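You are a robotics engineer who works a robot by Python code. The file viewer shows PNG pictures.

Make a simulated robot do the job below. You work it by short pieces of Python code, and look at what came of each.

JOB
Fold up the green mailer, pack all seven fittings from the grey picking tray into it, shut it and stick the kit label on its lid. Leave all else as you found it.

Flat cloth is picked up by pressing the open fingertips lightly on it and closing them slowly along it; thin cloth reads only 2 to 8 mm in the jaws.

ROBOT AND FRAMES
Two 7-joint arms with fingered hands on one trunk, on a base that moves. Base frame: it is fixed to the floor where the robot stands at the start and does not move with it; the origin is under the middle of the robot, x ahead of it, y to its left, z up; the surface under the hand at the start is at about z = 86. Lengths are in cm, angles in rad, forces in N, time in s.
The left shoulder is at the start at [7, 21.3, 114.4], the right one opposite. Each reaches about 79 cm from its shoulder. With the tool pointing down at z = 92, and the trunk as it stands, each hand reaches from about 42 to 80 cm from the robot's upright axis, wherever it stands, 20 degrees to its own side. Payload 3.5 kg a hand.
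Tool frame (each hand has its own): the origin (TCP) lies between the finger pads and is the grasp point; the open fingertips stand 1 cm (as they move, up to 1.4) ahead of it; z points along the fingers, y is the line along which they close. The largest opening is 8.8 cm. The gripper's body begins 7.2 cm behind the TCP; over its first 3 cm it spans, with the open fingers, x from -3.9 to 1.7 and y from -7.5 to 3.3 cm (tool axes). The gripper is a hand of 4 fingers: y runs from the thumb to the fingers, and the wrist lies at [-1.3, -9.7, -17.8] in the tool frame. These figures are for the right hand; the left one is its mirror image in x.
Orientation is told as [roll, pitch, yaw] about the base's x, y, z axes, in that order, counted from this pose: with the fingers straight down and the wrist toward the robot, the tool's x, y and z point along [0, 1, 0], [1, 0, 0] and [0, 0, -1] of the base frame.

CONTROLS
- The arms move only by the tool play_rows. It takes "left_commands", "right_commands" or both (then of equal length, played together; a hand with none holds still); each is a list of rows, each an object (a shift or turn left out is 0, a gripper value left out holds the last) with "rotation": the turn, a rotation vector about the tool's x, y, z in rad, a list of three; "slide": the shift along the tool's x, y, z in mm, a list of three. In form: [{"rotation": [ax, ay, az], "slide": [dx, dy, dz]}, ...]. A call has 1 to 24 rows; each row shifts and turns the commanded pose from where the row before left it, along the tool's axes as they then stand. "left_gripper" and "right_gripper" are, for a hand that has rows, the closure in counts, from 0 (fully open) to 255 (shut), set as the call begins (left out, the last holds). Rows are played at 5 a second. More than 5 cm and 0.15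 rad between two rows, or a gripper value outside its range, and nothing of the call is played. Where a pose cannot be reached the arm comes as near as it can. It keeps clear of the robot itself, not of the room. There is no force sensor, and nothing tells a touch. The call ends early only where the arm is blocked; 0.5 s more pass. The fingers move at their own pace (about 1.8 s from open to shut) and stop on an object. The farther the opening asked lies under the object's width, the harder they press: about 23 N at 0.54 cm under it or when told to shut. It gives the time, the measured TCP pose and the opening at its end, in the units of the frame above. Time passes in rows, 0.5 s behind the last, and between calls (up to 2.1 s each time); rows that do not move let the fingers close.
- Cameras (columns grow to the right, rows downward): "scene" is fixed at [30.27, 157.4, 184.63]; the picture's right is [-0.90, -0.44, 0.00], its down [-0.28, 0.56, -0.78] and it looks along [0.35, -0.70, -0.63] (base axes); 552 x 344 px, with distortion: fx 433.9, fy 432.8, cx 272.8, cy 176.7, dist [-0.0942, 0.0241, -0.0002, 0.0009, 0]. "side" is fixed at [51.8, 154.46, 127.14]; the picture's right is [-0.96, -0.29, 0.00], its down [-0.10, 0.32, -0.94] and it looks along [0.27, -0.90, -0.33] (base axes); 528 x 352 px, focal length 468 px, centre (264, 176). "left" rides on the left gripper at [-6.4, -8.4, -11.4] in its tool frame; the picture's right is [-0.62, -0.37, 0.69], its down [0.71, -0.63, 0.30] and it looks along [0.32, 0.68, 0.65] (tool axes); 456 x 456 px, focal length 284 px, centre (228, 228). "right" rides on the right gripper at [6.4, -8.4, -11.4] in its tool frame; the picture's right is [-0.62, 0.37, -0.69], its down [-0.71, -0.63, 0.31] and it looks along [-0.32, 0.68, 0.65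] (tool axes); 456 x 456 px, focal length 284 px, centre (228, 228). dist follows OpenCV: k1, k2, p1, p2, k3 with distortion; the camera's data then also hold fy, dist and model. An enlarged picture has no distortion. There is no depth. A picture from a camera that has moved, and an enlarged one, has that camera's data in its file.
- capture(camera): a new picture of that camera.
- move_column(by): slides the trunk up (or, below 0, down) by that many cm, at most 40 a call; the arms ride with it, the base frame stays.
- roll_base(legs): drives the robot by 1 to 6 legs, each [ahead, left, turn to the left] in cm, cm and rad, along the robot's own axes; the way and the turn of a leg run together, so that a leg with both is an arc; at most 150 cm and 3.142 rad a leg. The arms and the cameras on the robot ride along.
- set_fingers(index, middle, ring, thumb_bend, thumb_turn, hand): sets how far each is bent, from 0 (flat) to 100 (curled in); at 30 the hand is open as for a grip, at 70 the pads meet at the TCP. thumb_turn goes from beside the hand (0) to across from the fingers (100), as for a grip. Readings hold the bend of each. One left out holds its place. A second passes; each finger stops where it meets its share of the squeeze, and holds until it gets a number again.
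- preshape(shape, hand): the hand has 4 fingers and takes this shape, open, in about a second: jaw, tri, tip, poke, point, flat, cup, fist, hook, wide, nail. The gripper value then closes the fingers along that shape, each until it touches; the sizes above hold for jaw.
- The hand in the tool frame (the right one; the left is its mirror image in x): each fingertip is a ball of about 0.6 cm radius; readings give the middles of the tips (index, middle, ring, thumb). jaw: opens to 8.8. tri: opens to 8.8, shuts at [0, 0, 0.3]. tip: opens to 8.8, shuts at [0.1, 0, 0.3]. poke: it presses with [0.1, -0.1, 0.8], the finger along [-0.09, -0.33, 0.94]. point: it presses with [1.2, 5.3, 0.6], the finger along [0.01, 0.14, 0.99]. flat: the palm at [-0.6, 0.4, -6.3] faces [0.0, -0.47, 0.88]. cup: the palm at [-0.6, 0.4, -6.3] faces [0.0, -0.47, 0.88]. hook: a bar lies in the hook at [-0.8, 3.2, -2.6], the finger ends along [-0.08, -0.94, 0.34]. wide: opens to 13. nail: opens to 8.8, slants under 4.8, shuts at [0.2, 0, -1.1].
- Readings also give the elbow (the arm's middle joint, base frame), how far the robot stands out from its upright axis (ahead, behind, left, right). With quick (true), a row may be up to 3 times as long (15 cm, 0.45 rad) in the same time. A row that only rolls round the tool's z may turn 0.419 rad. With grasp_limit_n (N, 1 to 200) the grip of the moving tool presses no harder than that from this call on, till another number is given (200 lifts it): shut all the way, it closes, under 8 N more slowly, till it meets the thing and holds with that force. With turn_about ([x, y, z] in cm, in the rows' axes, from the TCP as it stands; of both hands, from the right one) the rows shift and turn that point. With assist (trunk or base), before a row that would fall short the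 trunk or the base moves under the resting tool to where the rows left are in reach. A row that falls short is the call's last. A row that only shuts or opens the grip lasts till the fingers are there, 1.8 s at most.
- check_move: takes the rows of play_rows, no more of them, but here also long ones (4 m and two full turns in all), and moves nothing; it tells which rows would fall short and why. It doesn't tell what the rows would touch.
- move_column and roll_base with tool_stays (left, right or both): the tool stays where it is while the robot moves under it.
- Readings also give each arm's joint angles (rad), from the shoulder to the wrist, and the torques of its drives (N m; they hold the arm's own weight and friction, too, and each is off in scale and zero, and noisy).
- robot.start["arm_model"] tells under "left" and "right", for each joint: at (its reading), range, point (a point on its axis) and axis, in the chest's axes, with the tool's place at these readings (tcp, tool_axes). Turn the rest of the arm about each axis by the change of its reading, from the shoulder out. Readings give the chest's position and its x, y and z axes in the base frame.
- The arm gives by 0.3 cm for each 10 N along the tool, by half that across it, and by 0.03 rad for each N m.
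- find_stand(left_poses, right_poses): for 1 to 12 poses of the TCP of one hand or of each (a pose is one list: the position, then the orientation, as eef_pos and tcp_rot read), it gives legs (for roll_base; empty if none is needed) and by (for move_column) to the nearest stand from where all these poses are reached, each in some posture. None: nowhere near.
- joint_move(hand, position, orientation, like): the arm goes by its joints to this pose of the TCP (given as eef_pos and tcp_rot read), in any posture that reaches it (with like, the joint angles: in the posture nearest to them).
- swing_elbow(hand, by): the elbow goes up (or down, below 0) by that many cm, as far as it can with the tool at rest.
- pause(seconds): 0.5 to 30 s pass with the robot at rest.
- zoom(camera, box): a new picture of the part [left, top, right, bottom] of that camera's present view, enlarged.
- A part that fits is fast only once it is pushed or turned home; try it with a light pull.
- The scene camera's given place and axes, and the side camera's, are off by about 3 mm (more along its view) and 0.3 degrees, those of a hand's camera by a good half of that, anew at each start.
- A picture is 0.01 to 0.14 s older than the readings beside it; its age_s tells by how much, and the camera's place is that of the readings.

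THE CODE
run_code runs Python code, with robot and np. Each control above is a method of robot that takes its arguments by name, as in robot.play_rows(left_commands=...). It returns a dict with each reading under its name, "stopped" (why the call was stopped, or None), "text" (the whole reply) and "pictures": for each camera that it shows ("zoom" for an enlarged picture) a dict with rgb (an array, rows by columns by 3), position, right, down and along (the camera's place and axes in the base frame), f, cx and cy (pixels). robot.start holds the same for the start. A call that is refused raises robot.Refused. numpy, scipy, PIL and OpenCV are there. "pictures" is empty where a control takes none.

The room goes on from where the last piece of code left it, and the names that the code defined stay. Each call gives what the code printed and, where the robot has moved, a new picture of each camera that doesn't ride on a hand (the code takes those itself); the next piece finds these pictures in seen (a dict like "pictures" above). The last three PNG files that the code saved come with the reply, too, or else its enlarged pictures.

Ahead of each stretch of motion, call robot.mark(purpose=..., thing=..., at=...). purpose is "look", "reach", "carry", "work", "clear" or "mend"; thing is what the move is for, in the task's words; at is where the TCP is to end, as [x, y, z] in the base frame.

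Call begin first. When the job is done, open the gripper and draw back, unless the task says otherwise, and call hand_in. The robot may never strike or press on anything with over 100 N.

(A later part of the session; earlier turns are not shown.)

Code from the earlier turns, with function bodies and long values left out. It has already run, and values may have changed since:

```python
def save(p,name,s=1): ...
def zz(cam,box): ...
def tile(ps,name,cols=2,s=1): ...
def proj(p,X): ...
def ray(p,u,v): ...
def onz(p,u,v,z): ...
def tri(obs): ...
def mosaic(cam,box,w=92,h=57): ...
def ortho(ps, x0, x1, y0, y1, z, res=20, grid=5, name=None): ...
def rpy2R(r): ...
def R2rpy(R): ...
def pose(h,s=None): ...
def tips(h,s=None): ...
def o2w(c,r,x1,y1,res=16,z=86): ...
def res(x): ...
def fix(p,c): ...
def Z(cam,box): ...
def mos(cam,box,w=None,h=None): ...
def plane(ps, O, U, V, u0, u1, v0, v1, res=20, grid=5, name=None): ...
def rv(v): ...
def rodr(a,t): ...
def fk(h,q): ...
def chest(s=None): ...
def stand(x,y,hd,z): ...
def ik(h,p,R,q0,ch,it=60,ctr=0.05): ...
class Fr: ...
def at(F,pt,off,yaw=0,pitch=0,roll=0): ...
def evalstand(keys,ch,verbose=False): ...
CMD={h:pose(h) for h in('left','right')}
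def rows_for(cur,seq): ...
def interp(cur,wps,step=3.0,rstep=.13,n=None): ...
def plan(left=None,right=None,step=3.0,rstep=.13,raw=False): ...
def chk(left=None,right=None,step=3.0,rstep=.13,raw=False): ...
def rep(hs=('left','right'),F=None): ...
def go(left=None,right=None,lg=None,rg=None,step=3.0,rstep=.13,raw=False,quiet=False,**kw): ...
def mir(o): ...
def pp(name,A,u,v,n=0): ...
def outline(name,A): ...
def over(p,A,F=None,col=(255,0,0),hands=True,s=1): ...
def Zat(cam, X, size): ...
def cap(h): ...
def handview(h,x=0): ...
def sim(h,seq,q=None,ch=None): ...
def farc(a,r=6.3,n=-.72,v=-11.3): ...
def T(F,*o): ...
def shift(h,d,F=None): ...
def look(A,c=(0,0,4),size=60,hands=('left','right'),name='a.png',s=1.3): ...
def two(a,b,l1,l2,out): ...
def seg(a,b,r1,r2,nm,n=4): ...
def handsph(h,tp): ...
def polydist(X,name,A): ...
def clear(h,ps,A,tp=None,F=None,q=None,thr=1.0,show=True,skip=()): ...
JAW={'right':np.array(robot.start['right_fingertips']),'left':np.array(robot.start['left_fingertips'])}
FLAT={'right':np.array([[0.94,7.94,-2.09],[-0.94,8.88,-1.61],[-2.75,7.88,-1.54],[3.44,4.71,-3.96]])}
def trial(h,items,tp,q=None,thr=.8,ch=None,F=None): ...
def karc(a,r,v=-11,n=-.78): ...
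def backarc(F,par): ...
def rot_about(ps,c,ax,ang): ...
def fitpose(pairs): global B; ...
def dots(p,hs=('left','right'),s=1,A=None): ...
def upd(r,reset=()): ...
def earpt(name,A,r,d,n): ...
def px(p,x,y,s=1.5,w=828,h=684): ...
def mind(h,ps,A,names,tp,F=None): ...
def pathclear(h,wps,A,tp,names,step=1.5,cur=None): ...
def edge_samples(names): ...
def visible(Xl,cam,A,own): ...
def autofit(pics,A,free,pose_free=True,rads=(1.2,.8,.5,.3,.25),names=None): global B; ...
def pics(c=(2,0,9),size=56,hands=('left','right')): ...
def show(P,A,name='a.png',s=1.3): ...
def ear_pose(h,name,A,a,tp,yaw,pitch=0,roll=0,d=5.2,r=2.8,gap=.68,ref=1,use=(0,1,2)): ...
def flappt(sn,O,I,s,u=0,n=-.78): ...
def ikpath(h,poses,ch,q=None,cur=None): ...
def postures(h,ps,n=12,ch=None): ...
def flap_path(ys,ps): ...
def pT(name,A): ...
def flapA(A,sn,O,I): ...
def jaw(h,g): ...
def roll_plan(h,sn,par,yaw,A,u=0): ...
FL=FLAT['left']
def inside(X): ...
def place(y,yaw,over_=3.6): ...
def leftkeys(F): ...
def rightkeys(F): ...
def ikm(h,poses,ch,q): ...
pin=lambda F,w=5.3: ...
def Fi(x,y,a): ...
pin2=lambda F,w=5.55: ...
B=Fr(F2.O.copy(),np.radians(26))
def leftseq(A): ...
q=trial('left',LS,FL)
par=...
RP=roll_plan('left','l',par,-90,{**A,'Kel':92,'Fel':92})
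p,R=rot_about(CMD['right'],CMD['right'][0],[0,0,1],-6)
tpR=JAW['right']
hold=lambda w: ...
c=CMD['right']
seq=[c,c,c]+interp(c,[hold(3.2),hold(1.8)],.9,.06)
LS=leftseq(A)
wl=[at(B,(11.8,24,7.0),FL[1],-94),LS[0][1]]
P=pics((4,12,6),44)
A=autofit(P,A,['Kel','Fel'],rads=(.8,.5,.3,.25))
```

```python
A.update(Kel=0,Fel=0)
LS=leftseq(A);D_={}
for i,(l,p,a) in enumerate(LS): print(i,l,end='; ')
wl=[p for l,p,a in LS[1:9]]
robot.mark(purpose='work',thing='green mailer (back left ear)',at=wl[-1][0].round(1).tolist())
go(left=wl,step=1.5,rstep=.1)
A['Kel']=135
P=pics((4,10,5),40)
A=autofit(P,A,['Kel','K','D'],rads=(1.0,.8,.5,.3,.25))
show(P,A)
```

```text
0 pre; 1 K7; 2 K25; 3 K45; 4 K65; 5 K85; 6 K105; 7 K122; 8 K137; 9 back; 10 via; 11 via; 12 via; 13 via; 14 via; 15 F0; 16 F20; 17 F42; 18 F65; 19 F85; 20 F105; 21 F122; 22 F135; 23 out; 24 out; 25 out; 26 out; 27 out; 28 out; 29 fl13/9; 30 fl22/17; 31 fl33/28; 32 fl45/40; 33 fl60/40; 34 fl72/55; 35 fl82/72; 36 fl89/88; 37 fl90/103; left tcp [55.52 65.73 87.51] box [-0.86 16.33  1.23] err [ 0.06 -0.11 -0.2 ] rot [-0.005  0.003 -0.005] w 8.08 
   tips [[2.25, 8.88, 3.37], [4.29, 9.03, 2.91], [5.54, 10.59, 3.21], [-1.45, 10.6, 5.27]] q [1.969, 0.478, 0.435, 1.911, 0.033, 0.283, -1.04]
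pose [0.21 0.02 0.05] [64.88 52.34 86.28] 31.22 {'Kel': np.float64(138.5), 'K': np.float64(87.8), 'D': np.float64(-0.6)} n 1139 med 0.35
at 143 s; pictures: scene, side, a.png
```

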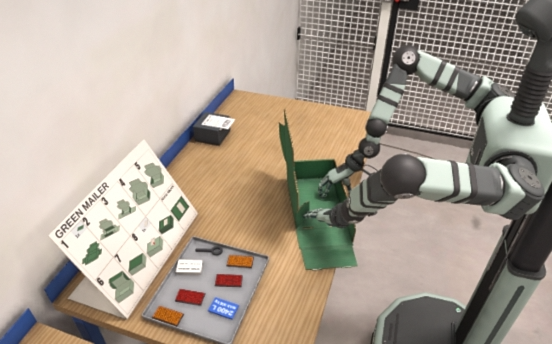

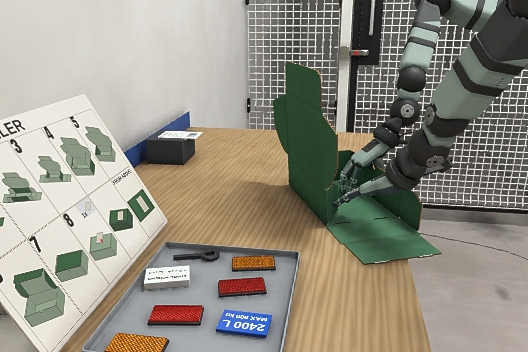

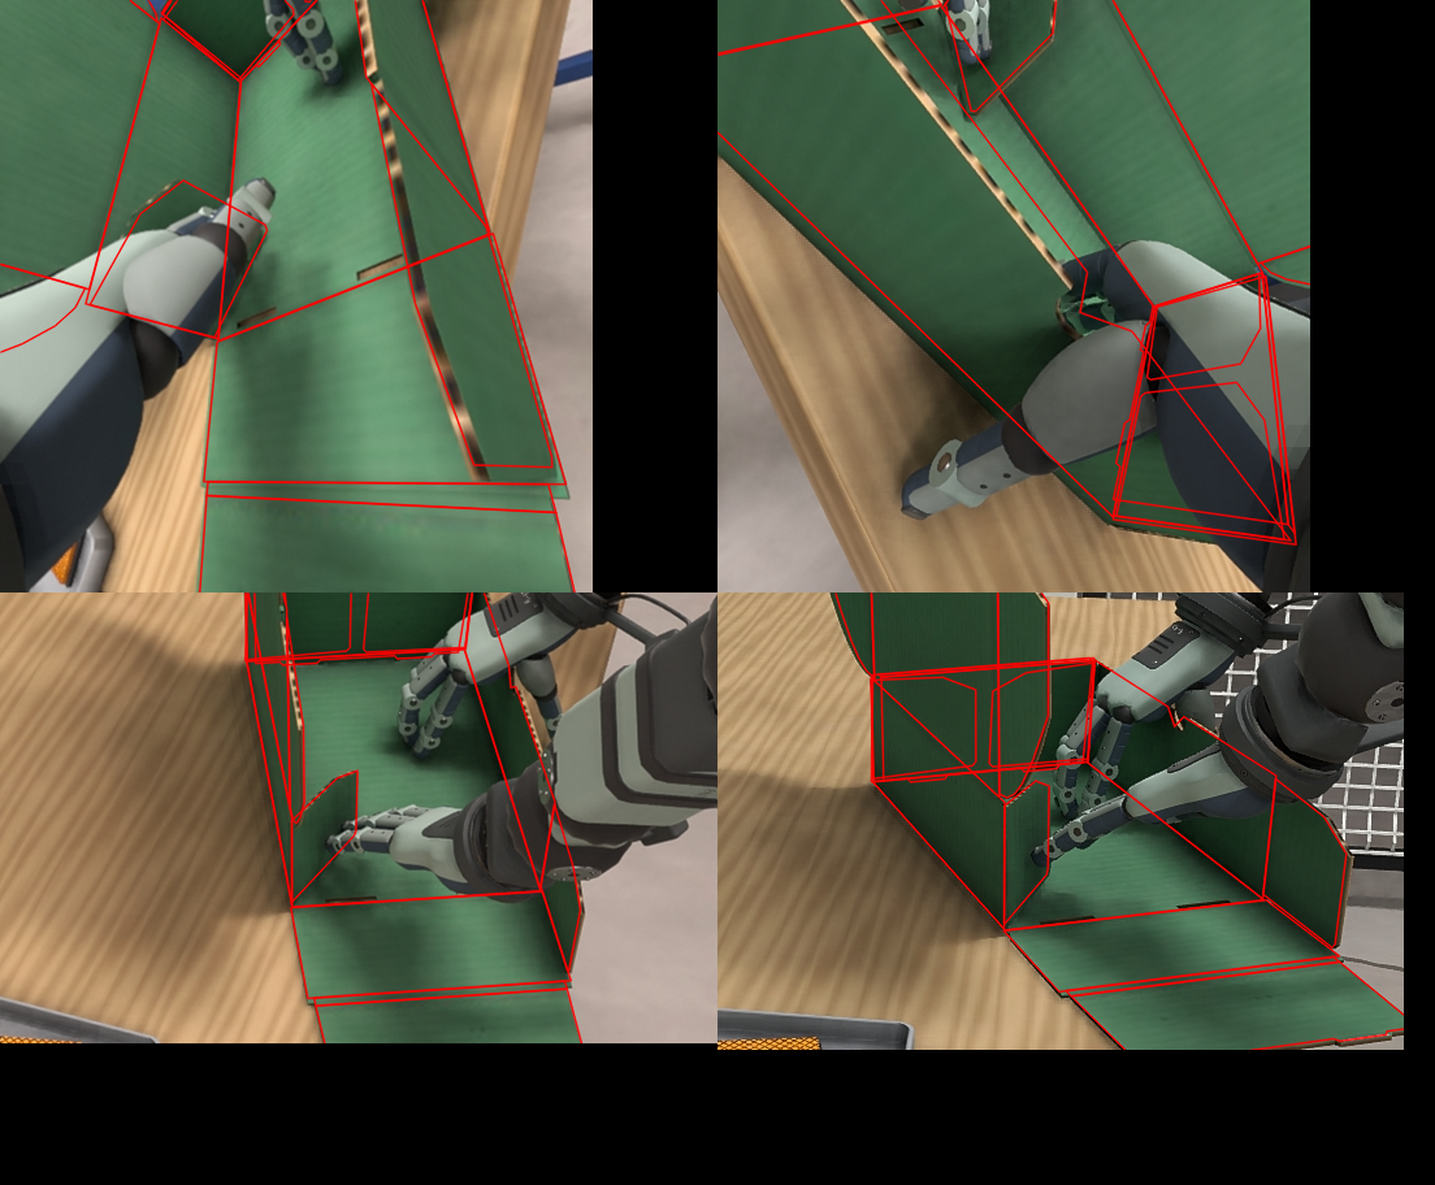

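```python
A.update(K=87.3,D=0,Kel=94)
LS=leftseq({**A,'Kel':0})
wl=[p for l,p,a in LS[9:15]]
robot.mark(purpose='reach',thing='green mailer (front left ear)',at=wl[-1][0].round(1).tolist())
go(left=wl,step=2.2,rstep=.1)
P=pics((0,12,5),40)
A=autofit(P,A,['Kel','Fel','F'],rads=(1.0,.8,.5,.3,.25))
show(P,A)
```

```text
left tcp [39.28 68.94 87.39] box [-13.29  27.46   1.11] err [ 0.07 -0.13 -0.18] rot [-0.002 -0.003  0.   ] w 8.08 
   tips [[-13.73, 19.41, 3.23], [-11.76, 18.66, 2.73], [-10.02, 19.52, 3.1], [-16.33, 22.56, 5.12]] q [2.157, 0.81, 0.063, 2.311, -0.168, 0.159, -1.808]
pose [0.01 0.24 0.13] [64.76 52.55 86.28] 31.34 {'Kel': np.float64(95.1), 'Fel': np.float64(1.0), 'F': np.float64(89.8)} n 1179 med 0.35
at 146 s; pictures: scene, side, a.png
```

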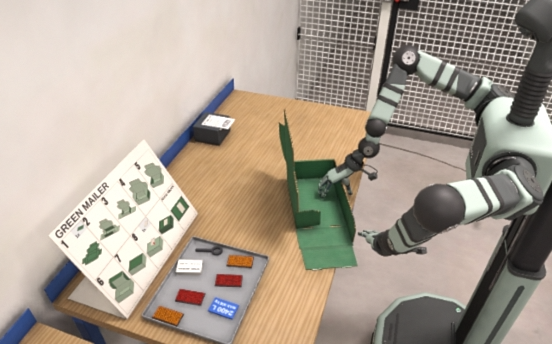

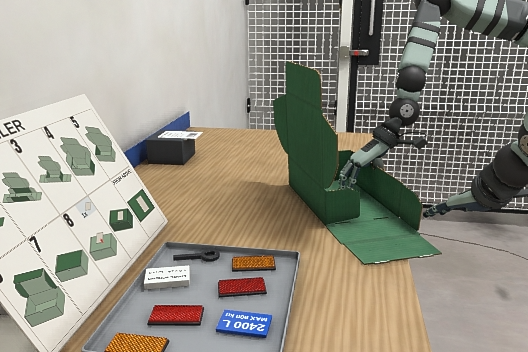

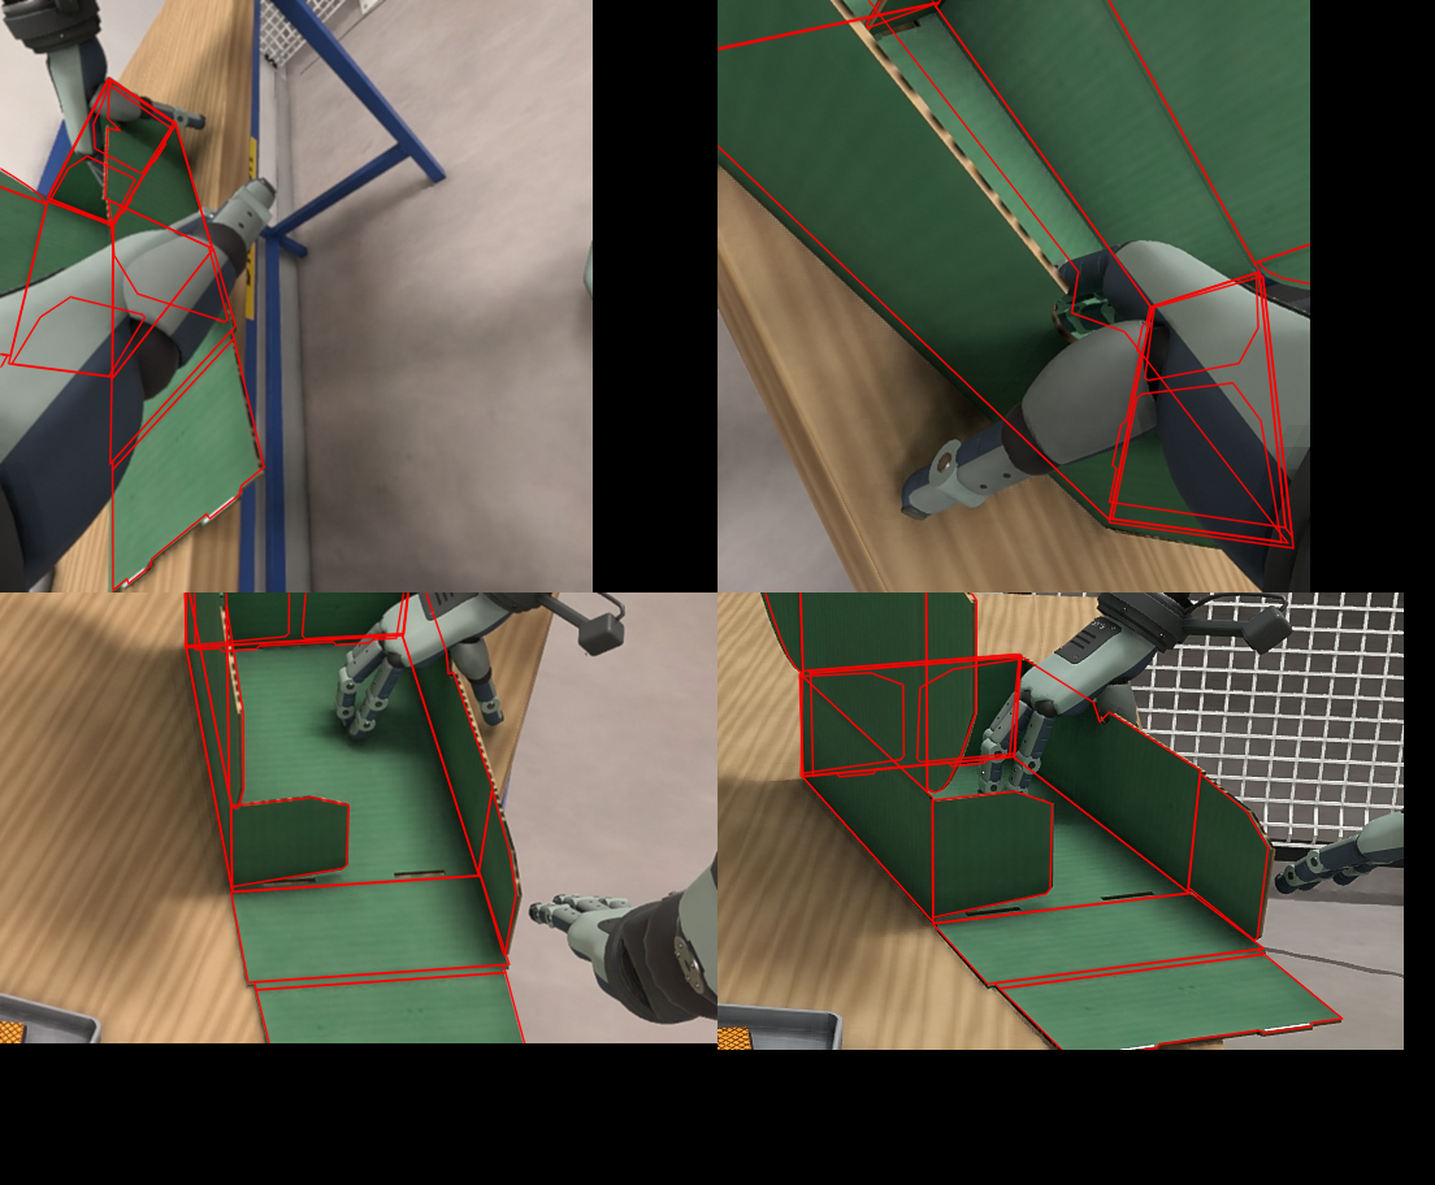

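```python
B=Fi(64.79,52.35,31.25)
LS=leftseq({**A,'Kel':0,'Fel':0})
wl=[p for l,p,a in LS[15:23]]
robot.mark(purpose='work',thing='green mailer (front left ear)',at=wl[-1][0].round(1).tolist())
go(left=wl,step=1.5,rstep=.1)
A['Fel']=134
P=pics((0,10,5),40)
A=autofit(P,A,['Kel','Fel','F'],rads=(1.0,.8,.5,.3,.25))
show(P,A)
```

```text
left tcp [52.96 66.7  87.65] box [-2.67 18.41  1.37] err [0.29 0.   0.16] rot [-0.003  0.003 -0.002] w 8.08 
   tips [[-5.28, 10.77, 3.38], [-3.59, 9.35, 3.06], [-1.64, 9.83, 3.36], [-6.94, 14.54, 5.4]] q [1.979, 0.48, 0.312, 1.742, -0.178, -0.318, -1.644]
pose [ 0.06  0.19 -0.03] [64.75 52.54 86.28] 31.22 {'Kel': np.float64(94.8), 'Fel': np.float64(136.2), 'F': np.float64(89.3)} n 1023 med 0.36
at 149 s; pictures: scene, side, a.png
```

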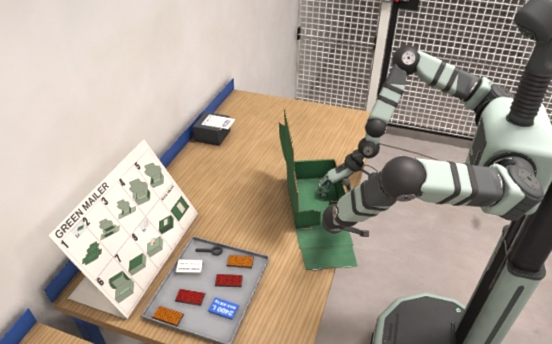

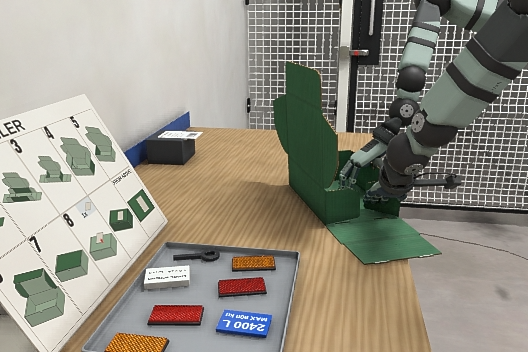

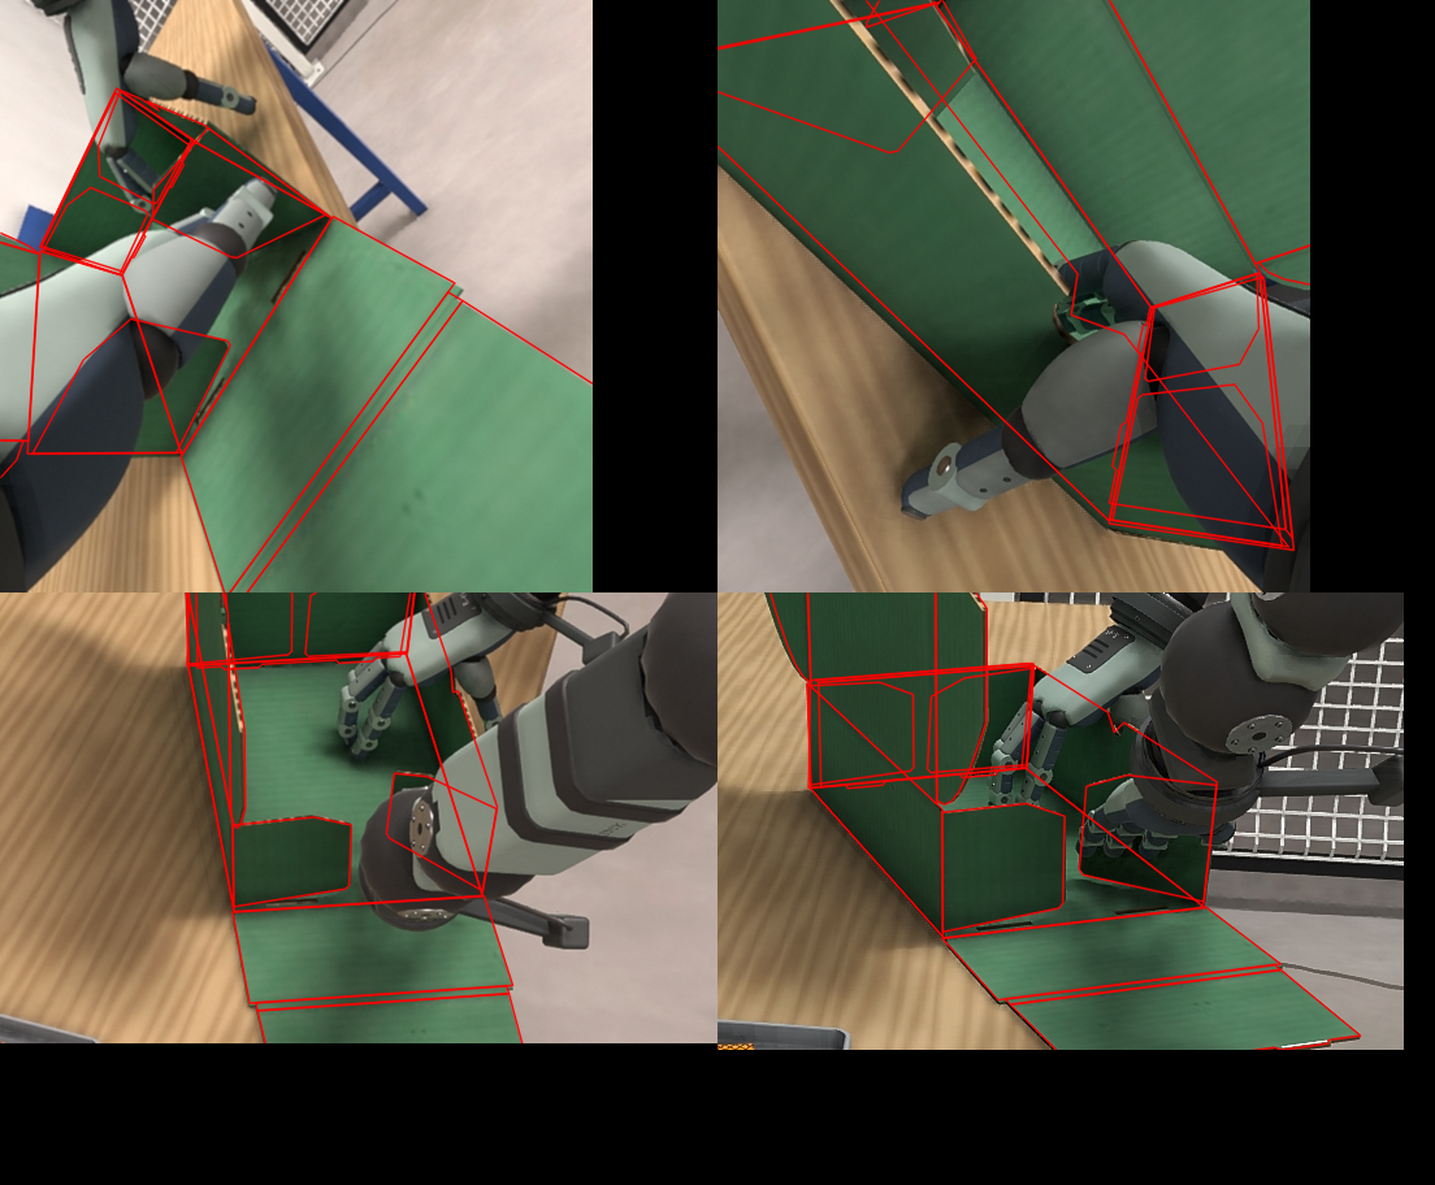

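```python
B=Fi(64.77,52.45,31.23);A.update(Fel=93,Kel=95,F=89.5)
h='left';tp=FL
ps0,_=ear_pose(h,'Fel',A,112,tp,-99,gap=.9)
out=[ps0]+[at(B,pt,tp[1],-y,p) for pt,y,p in [((-3.6,16,3.6),95,0),((-6,25,3.5),80,6),((-8.4,30.3,2.2),73,10),((-8.6,30.6,-1.2),72,10),((-7.6,29.3,-2.0),72,10),((-5.6,27.0,-1.9),72,10)]]
for ps in interp(CMD[h],out,1.6,.1):
    T_=ps[0]+tp@ps[1].T
    print(B.l(T_[1]).round(1),[round(float(inside(t)),1) for t in T_[:3]],clear(h,ps,A,tp,show=False,thr=.7))
print(ikpath(h,out,chest(),cur=CMD[h]))
```

```text
[-3.3 10.9  2.8] [3.2, 5.2, 6.7] ['Fel:ring2 -0.6']
[-3.2 12.4  3. ] [2.7, 4.7, 6.2] ['Fel:midT -0.6']
[-3.4 13.9  3.2] [1.9, 4.0, 5.4] []
[-3.5 15.4  3.5] [1.2, 3.2, 4.6] []
[-3.8 16.8  3.6] [0.3, 2.4, 3.8] []
[-4.2 18.2  3.6] [-0.6, 1.5, 2.8] []
[-4.6 19.6  3.6] [-1.5, 0.6, 1.8] []
[-4.9 21.   3.5] [-2.5, -0.4, 0.8] []
[-5.3 22.5  3.5] [-3.4, -1.3, -0.2] []
[-5.7 24.   3.5] [-4.4, -2.2, -1.2] []
[-6.2 25.4  3.4] [-5.3, -3.2, -2.3] []
[-6.8 26.7  3.1] [-6.4, -4.3, -3.4] []
[-7.4 28.1  2.7] [-7.5, -5.4, -4.6] []
[-8.  29.4  2.4] [-8.6, -6.5, -5.7] []
[-8.4 30.3  1.6] [-9.4, -7.3, -6.5] []
[-8.5 30.5  0.1] [-9.5, -7.4, -6.7] []
[-8.5 30.4 -1.3] [-9.4, -7.4, -6.6] []
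[-7.6 29.3 -2. ] [-8.2, -6.1, -5.4] []
[-6.6 28.2 -2. ] [-6.8, -4.7, -4.0] ['Il:mid2 0.6']
[-5.6 27.  -1.9] [-5.4, -3.3, -2.6] ['Il:idx2 -0.3']
[0.75, 0.62, 0.39, 0.36, 0.44, 0.48, 0.51]
at 149 s; pictures: none, as the robot has not moved
```

```python
out[-1]=at(B,(-6.4,27.2,-1.9),tp[1],-72,10)
robot.mark(purpose='reach',thing='green mailer (left side flap)',at=out[-1][0].round(1).tolist())
go(left=out,step=2.2,rstep=.1)
P=pics((-2,18,3),40)
A=autofit(P,A,['Kel','Fel','F','Ol'],rads=(1.0,.8,.5,.3,.25))
show(P,A)
```

```text
left tcp [38.51 77.27 81.2 ] box [-9.59 34.84 -5.08] err [ 0.32 -0.12 -0.05] rot [-0.    -0.001 -0.003] w 0.03 
   tips [[-8.18, 27.23, -1.69], [-6.05, 27.02, -1.96], [-4.57, 28.36, -1.71], [-11.6, 30.07, -0.32]] q [1.944, 1.3, 0.11, 2.066, -0.244, -0.03, -2.084]
pose [ 0.01  0.12 -0.07] [64.72 52.56 86.28] 31.16 {'Kel': np.float64(95.8), 'Fel': np.float64(93.7), 'F': np.float64(88.6), 'Ol': np.float64(2.6)} n 1137 med 0.34
at 153 s; pictures: scene, side, a.png
```

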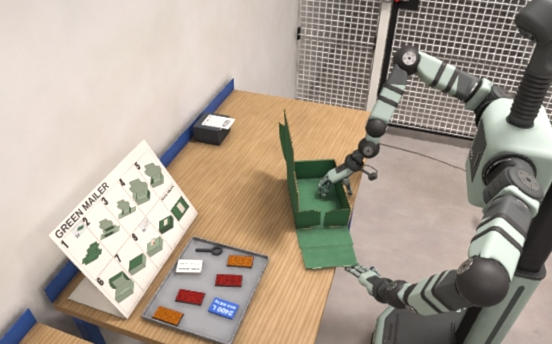

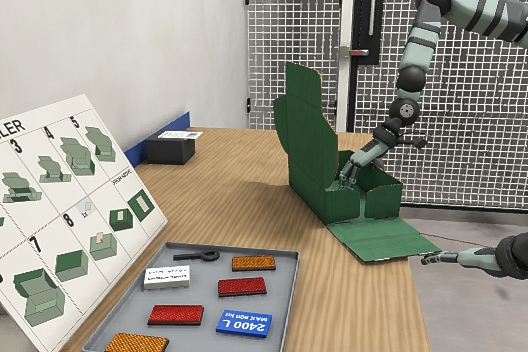

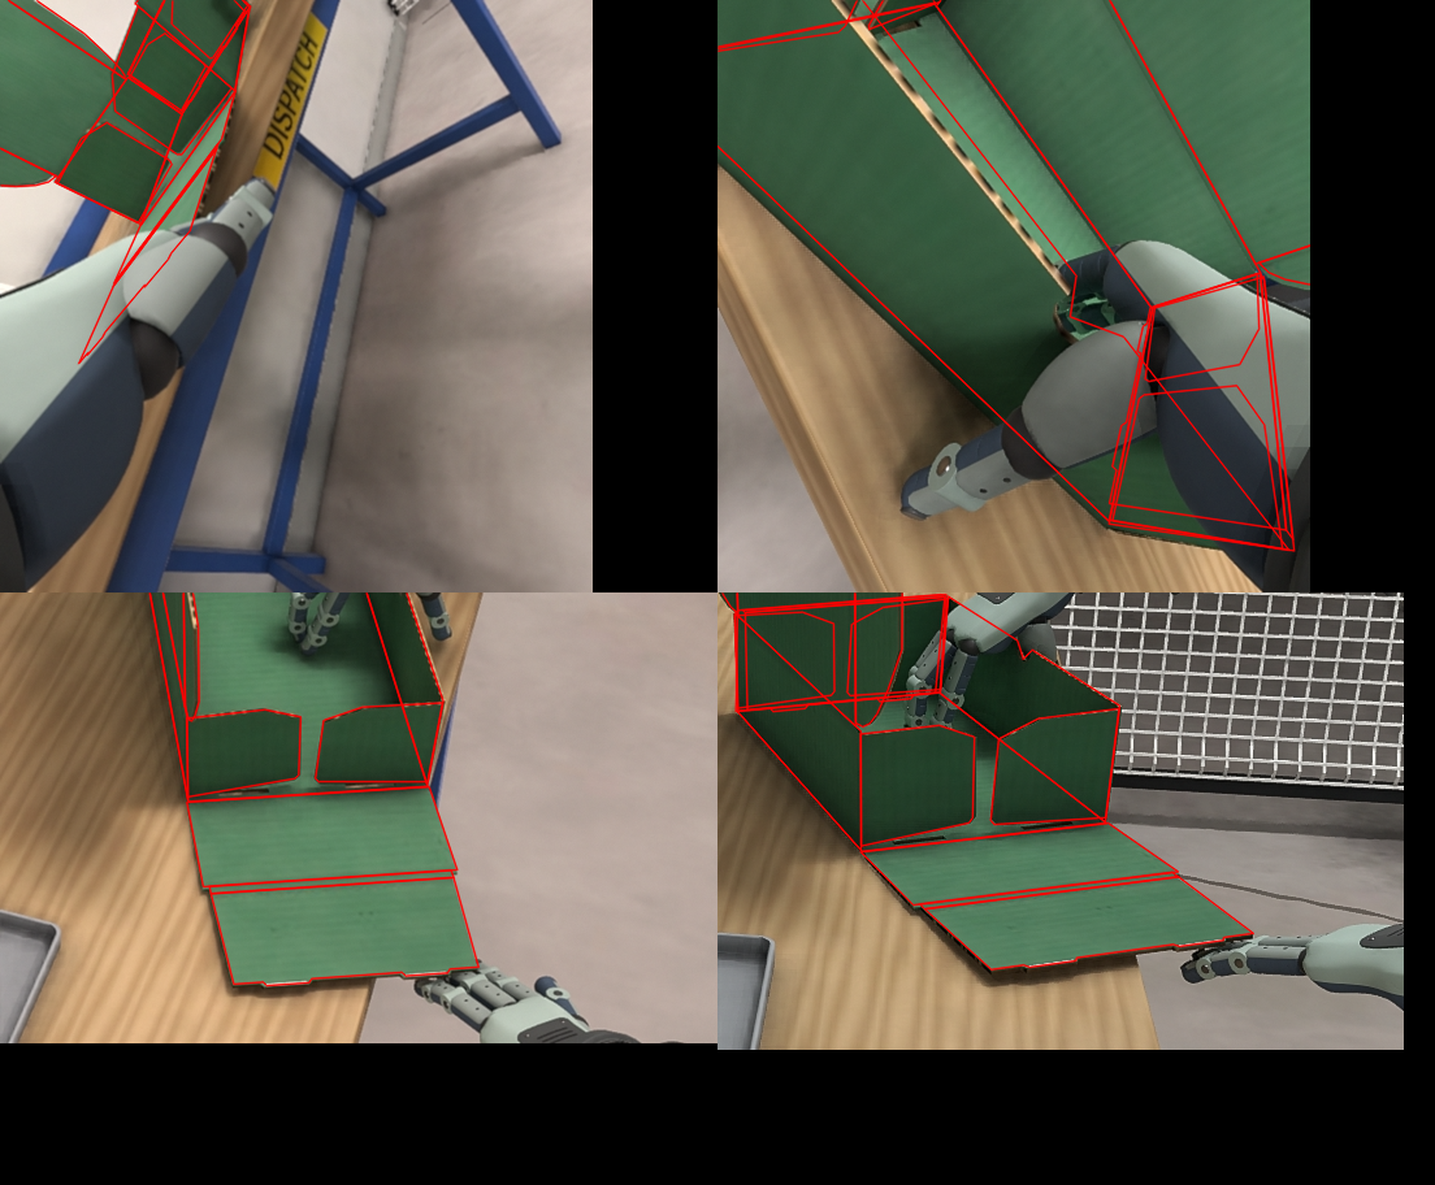

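```python
B=Fi(64.75,52.5,31.2)
wl=[at(B,(-6.3,26.9,.9),tp[1],-72,10)]+[at(B,flappt('l',O,I,s,u),tp[1],-y,p) for O,I,s,u,y,p in [(13,9,5.2,-5.0,75,10),(22,17,5.1,-3.4,79,9),(33,28,5.1,-2,83,7),(45,40,5.1,-.8,87,5)]]
robot.mark(purpose='work',thing='green mailer (left side wall)',at=wl[-1][0].round(1).tolist())
go(left=wl,step=1.6,rstep=.1)
A=flapA(A,'l',55,22)
P=pics((0,14,6),40)
A=autofit(P,A,['Ol','Xl'],rads=(1.5,1.0,.8,.5,.3,.25))
show(P,A)
```

```text
left tcp [48.17 75.65 95.07] box [-2.19 28.39  8.79] err [ 0.   -0.09 -0.02] rot [-0.003 -0.002  0.001] w 0.03 
   tips [[-2.76, 20.41, 11.51], [-0.75, 19.69, 11.18], [1.03, 20.59, 11.49], [-5.33, 23.91, 13.2]] q [2.391, 0.981, 0.204, 2.012, 0.101, -0.33, -1.744]
pose [ 0.07  0.23 -0.  ] [64.69 52.73 86.28] 31.2 {'Ol': np.float64(57.8), 'Xl': np.float64(11.2)} n 1025 med 0.32
at 156 s; pictures: scene, side, a.png
```

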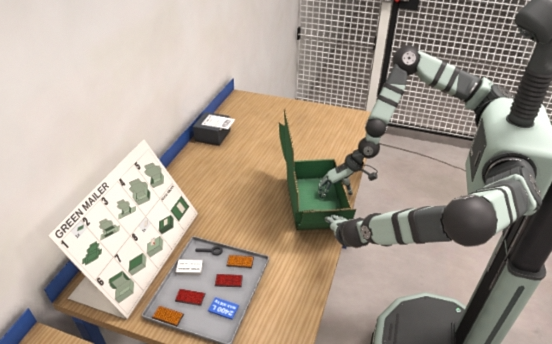

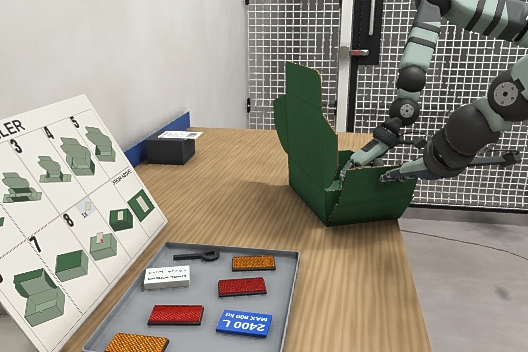

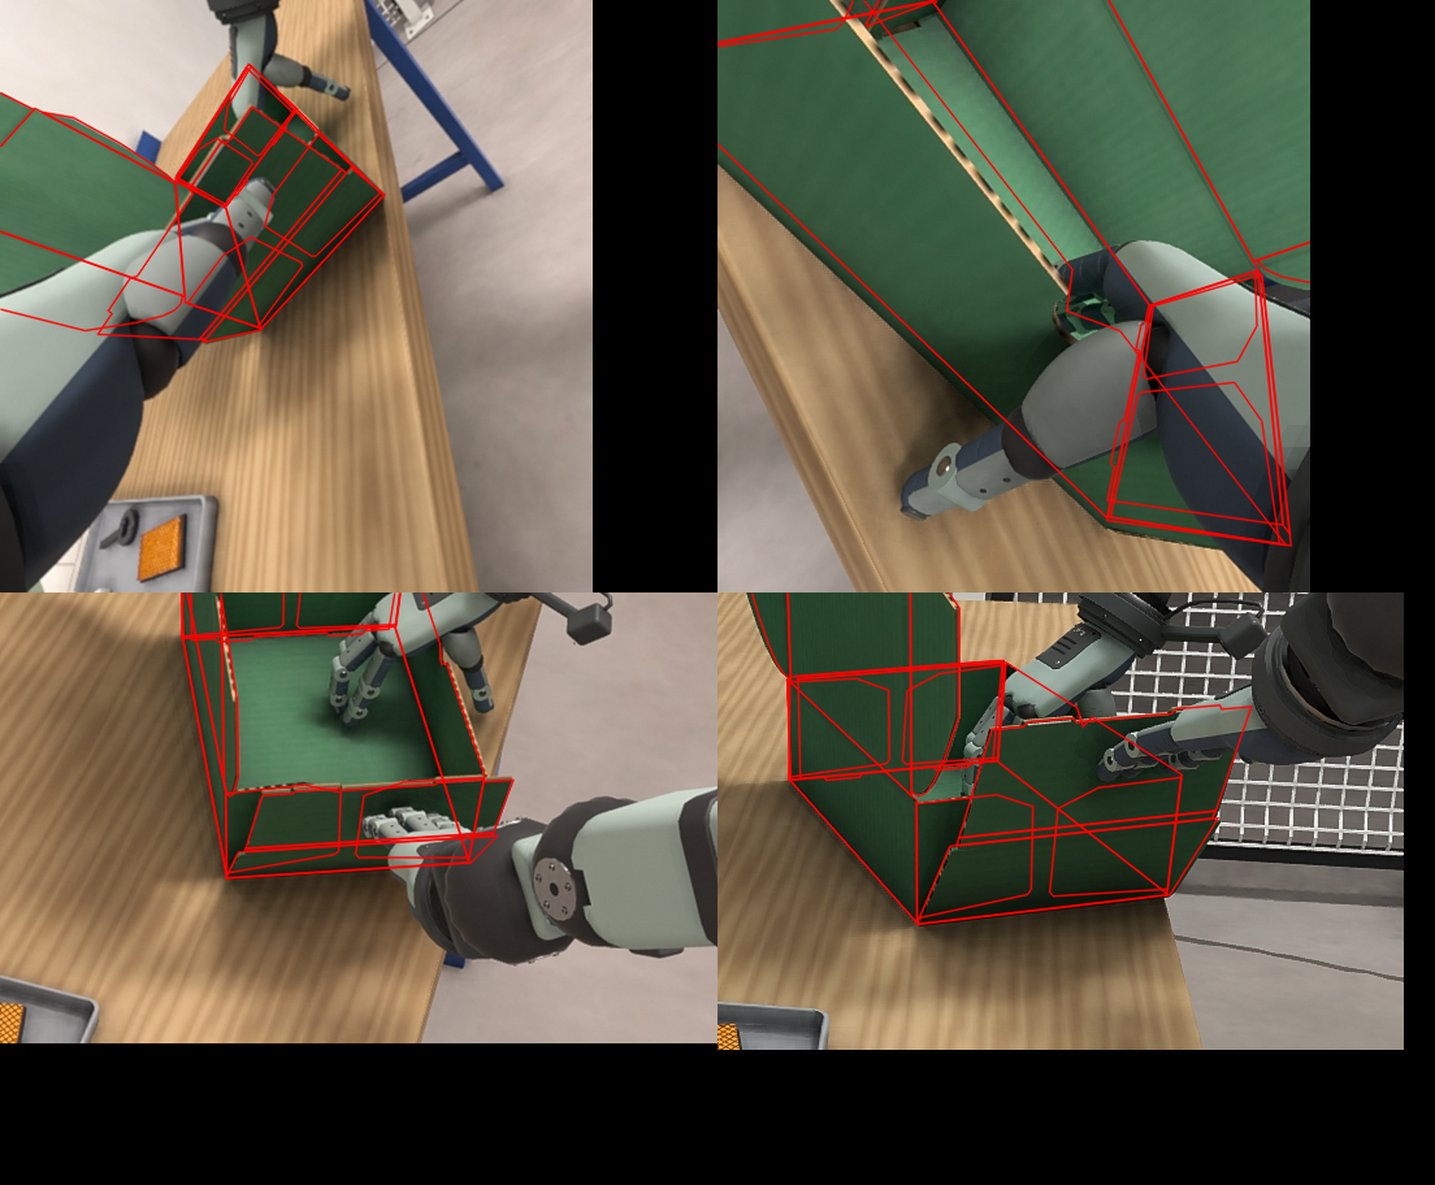

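```python
B=Fi(64.75,52.52,31.2)
items=[('%d/%d'%(O,I),at(B,flappt('l',O,I,s,u),tp[1],-y,p),flapA(A,'l',O,I)) for O,I,s,u,y,p in [(62,36,5.2,-.4,89,4),(72,55,5.3,0,90,2),(82,72,5.1,0,90,0),(89,88,5.0,0,90,-2),(90,103,4.9,0,90,-5)]]
trial('left',items,tp)
wl=[i[1] for i in items]
robot.mark(purpose='work',thing='green mailer (left side wall)',at=wl[-1][0].round(1).tolist())
go(left=wl,step=1.4,rstep=.1)
A=flapA(A,'l',90,100)
P=pics((0,10,6),36)
A=autofit(P,A,['Ol','Xl','K','F'],rads=(1.0,.8,.5,.3,.25))
show(P,A);rep(['right'])
```

```text
62/36 ik 0.0/0.55 ['Il:midT 0.0']
72/55 ik 0.0/0.61 ['Il:midT 0.0']
82/72 ik 0.0/0.66 ['Il:midT 0.0']
89/88 ik 0.0/0.71 ['Il:midT 0.0']
90/103 ik 0.0/0.74 ['Il:ringT -0.2']
left tcp [55.73 65.68 93.51] box [-0.9  15.93  7.23] err [ 0.04 -0.35  0.1 ] rot [-0.004 -0.     0.   ] w 0.03 
   tips [[-1.89, 7.64, 8.55], [0.02, 6.62, 8.37], [1.9, 7.62, 8.52], [-4.27, 10.92, 10.84]] q [2.098, 0.517, 0.522, 1.791, 0.157, -0.26, -1.435]
pose [0.02 0.29 0.15] [64.62 52.78 86.28] 31.35 {'Ol': np.float64(91.0), 'Xl': np.float64(92.7), 'K': np.float64(87.3), 'F': np.float64(89.0)} n 1063 med 0.35
right tcp [59.53 47.21 87.27] box [-7.25 -2.11  0.99] err [ 0.24 -0.14  0.59] rot [ 0.002 -0.028 -0.002] w 8.19 
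   tips [[-2.44, -1.6, 0.52], [-2.23, -3.04, 0.58], [-2.27, -4.49, 0.84], [-12.34, -2.07, 1.0]] q [1.953, 0.166, 0.564, 1.854, 0.335, 0.431, -0.435]
at 159 s; pictures: scene, side, a.png
```

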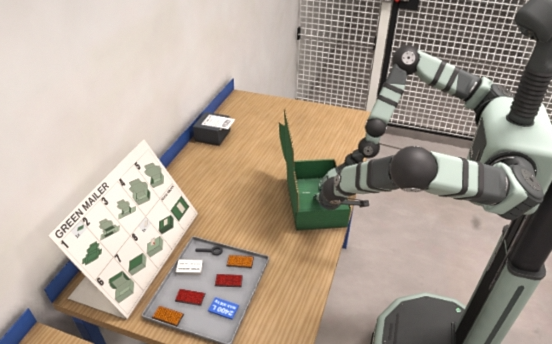

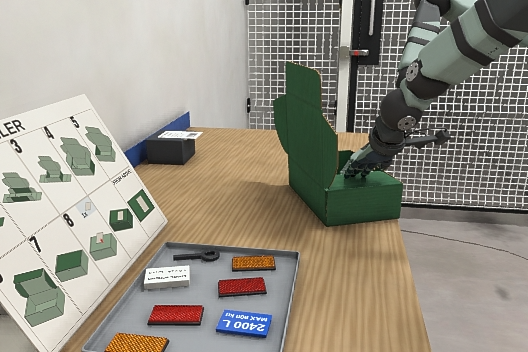

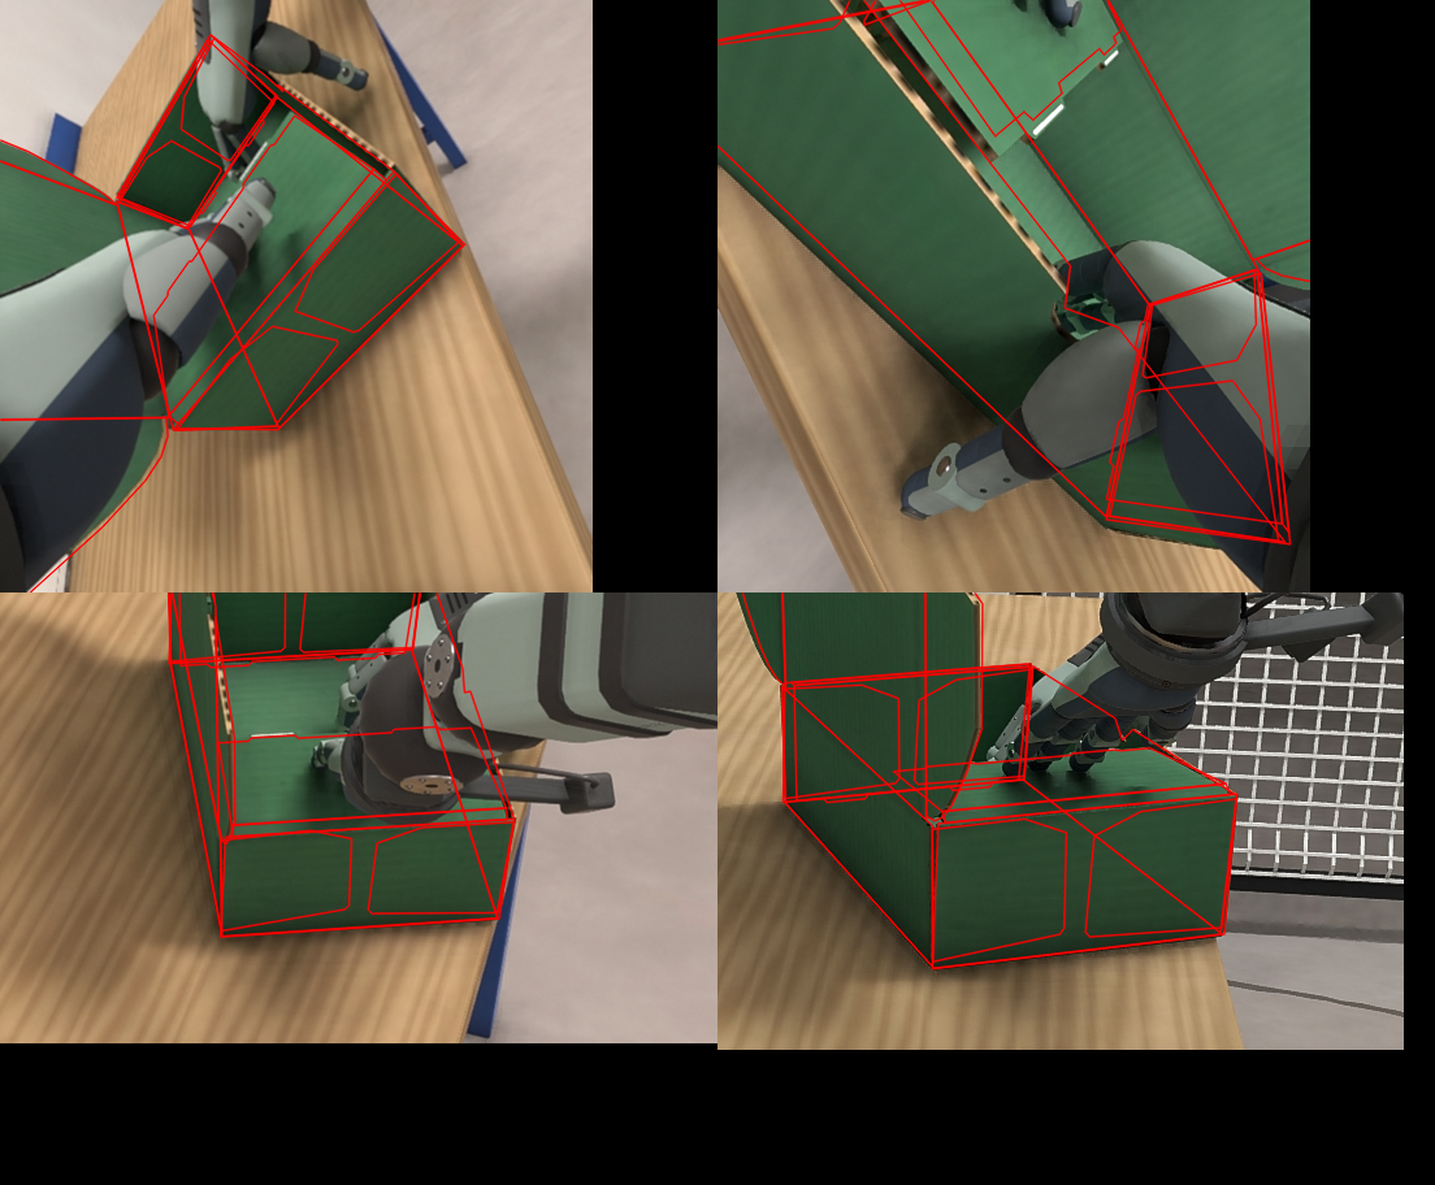

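```python
B=Fi(64.75,52.52,31.25)
items=[('%d/%d'%(O,I),at(B,flappt('l',O,I,s,0,n),tp[1],-90,p),flapA(A,'l',O,I)) for O,I,s,n,p in [(86,84,5.0,-.78,0),(76,68,5.1,-.78,5),(64,56,5.2,-.78,10),(54,47,5.3,-1.0,14)]]
trial('left',items,tp)
wl=[i[1] for i in items]
robot.mark(purpose='reach',thing='green mailer (left inner panel)',at=wl[-1][0].round(1).tolist())
go(left=wl,step=2.0,rstep=.1)
upd(robot.preshape(shape='jaw',hand='left'));rep(['left'])
A=flapA(A,'l',55,48)
P=pics((0,12,7),36)
A=autofit(P,A,['Ol','Xl','Kel','Fel'],rads=(1.5,1.0,.8,.5,.3,.25))
show(P,A)
```

```text
86/84 ik 0.0/0.69 ['Il:midT 0.0']
76/68 ik 0.0/0.64 ['Il:midT 0.0']
64/56 ik 0.0/0.61 ['Il:midT 0.0']
54/47 ik 0.0/0.62 ['Il:midT 0.2']
left tcp [50.64 73.91 94.99] box [-0.97 25.61  8.71] err [-0.03 -0.12  0.  ] rot [0.    0.001 0.   ] w 0.03 
   tips [[-1.95, 18.18, 12.62], [-0.01, 17.29, 12.5], [1.84, 18.15, 12.59], [-4.33, 22.02, 13.74]] q [2.218, 0.998, 0.305, 1.908, -0.054, -0.414, -1.778]
left tcp [50.66 73.92 95.02] box [-0.94 25.6   8.74] err [-0.   -0.13  0.03] rot [-0.002  0.001  0.   ] w 8.13 
   tips [[-1.4, 20.49, 9.9], [0.06, 20.57, 9.74], [1.35, 20.45, 10.16], [-1.95, 29.51, 7.37]] q [2.22, 1.0, 0.305, 1.908, -0.054, -0.417, -1.778]
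pose [ 0.05  0.28 -0.07] [64.65 52.79 86.28] 31.18 {'Ol': np.float64(57.7), 'Xl': np.float64(52.7), 'Kel': np.float64(105.7), 'Fel': np.float64(77.9)} n 894 med 0.29
at 162 s; pictures: scene, side, a.png
```

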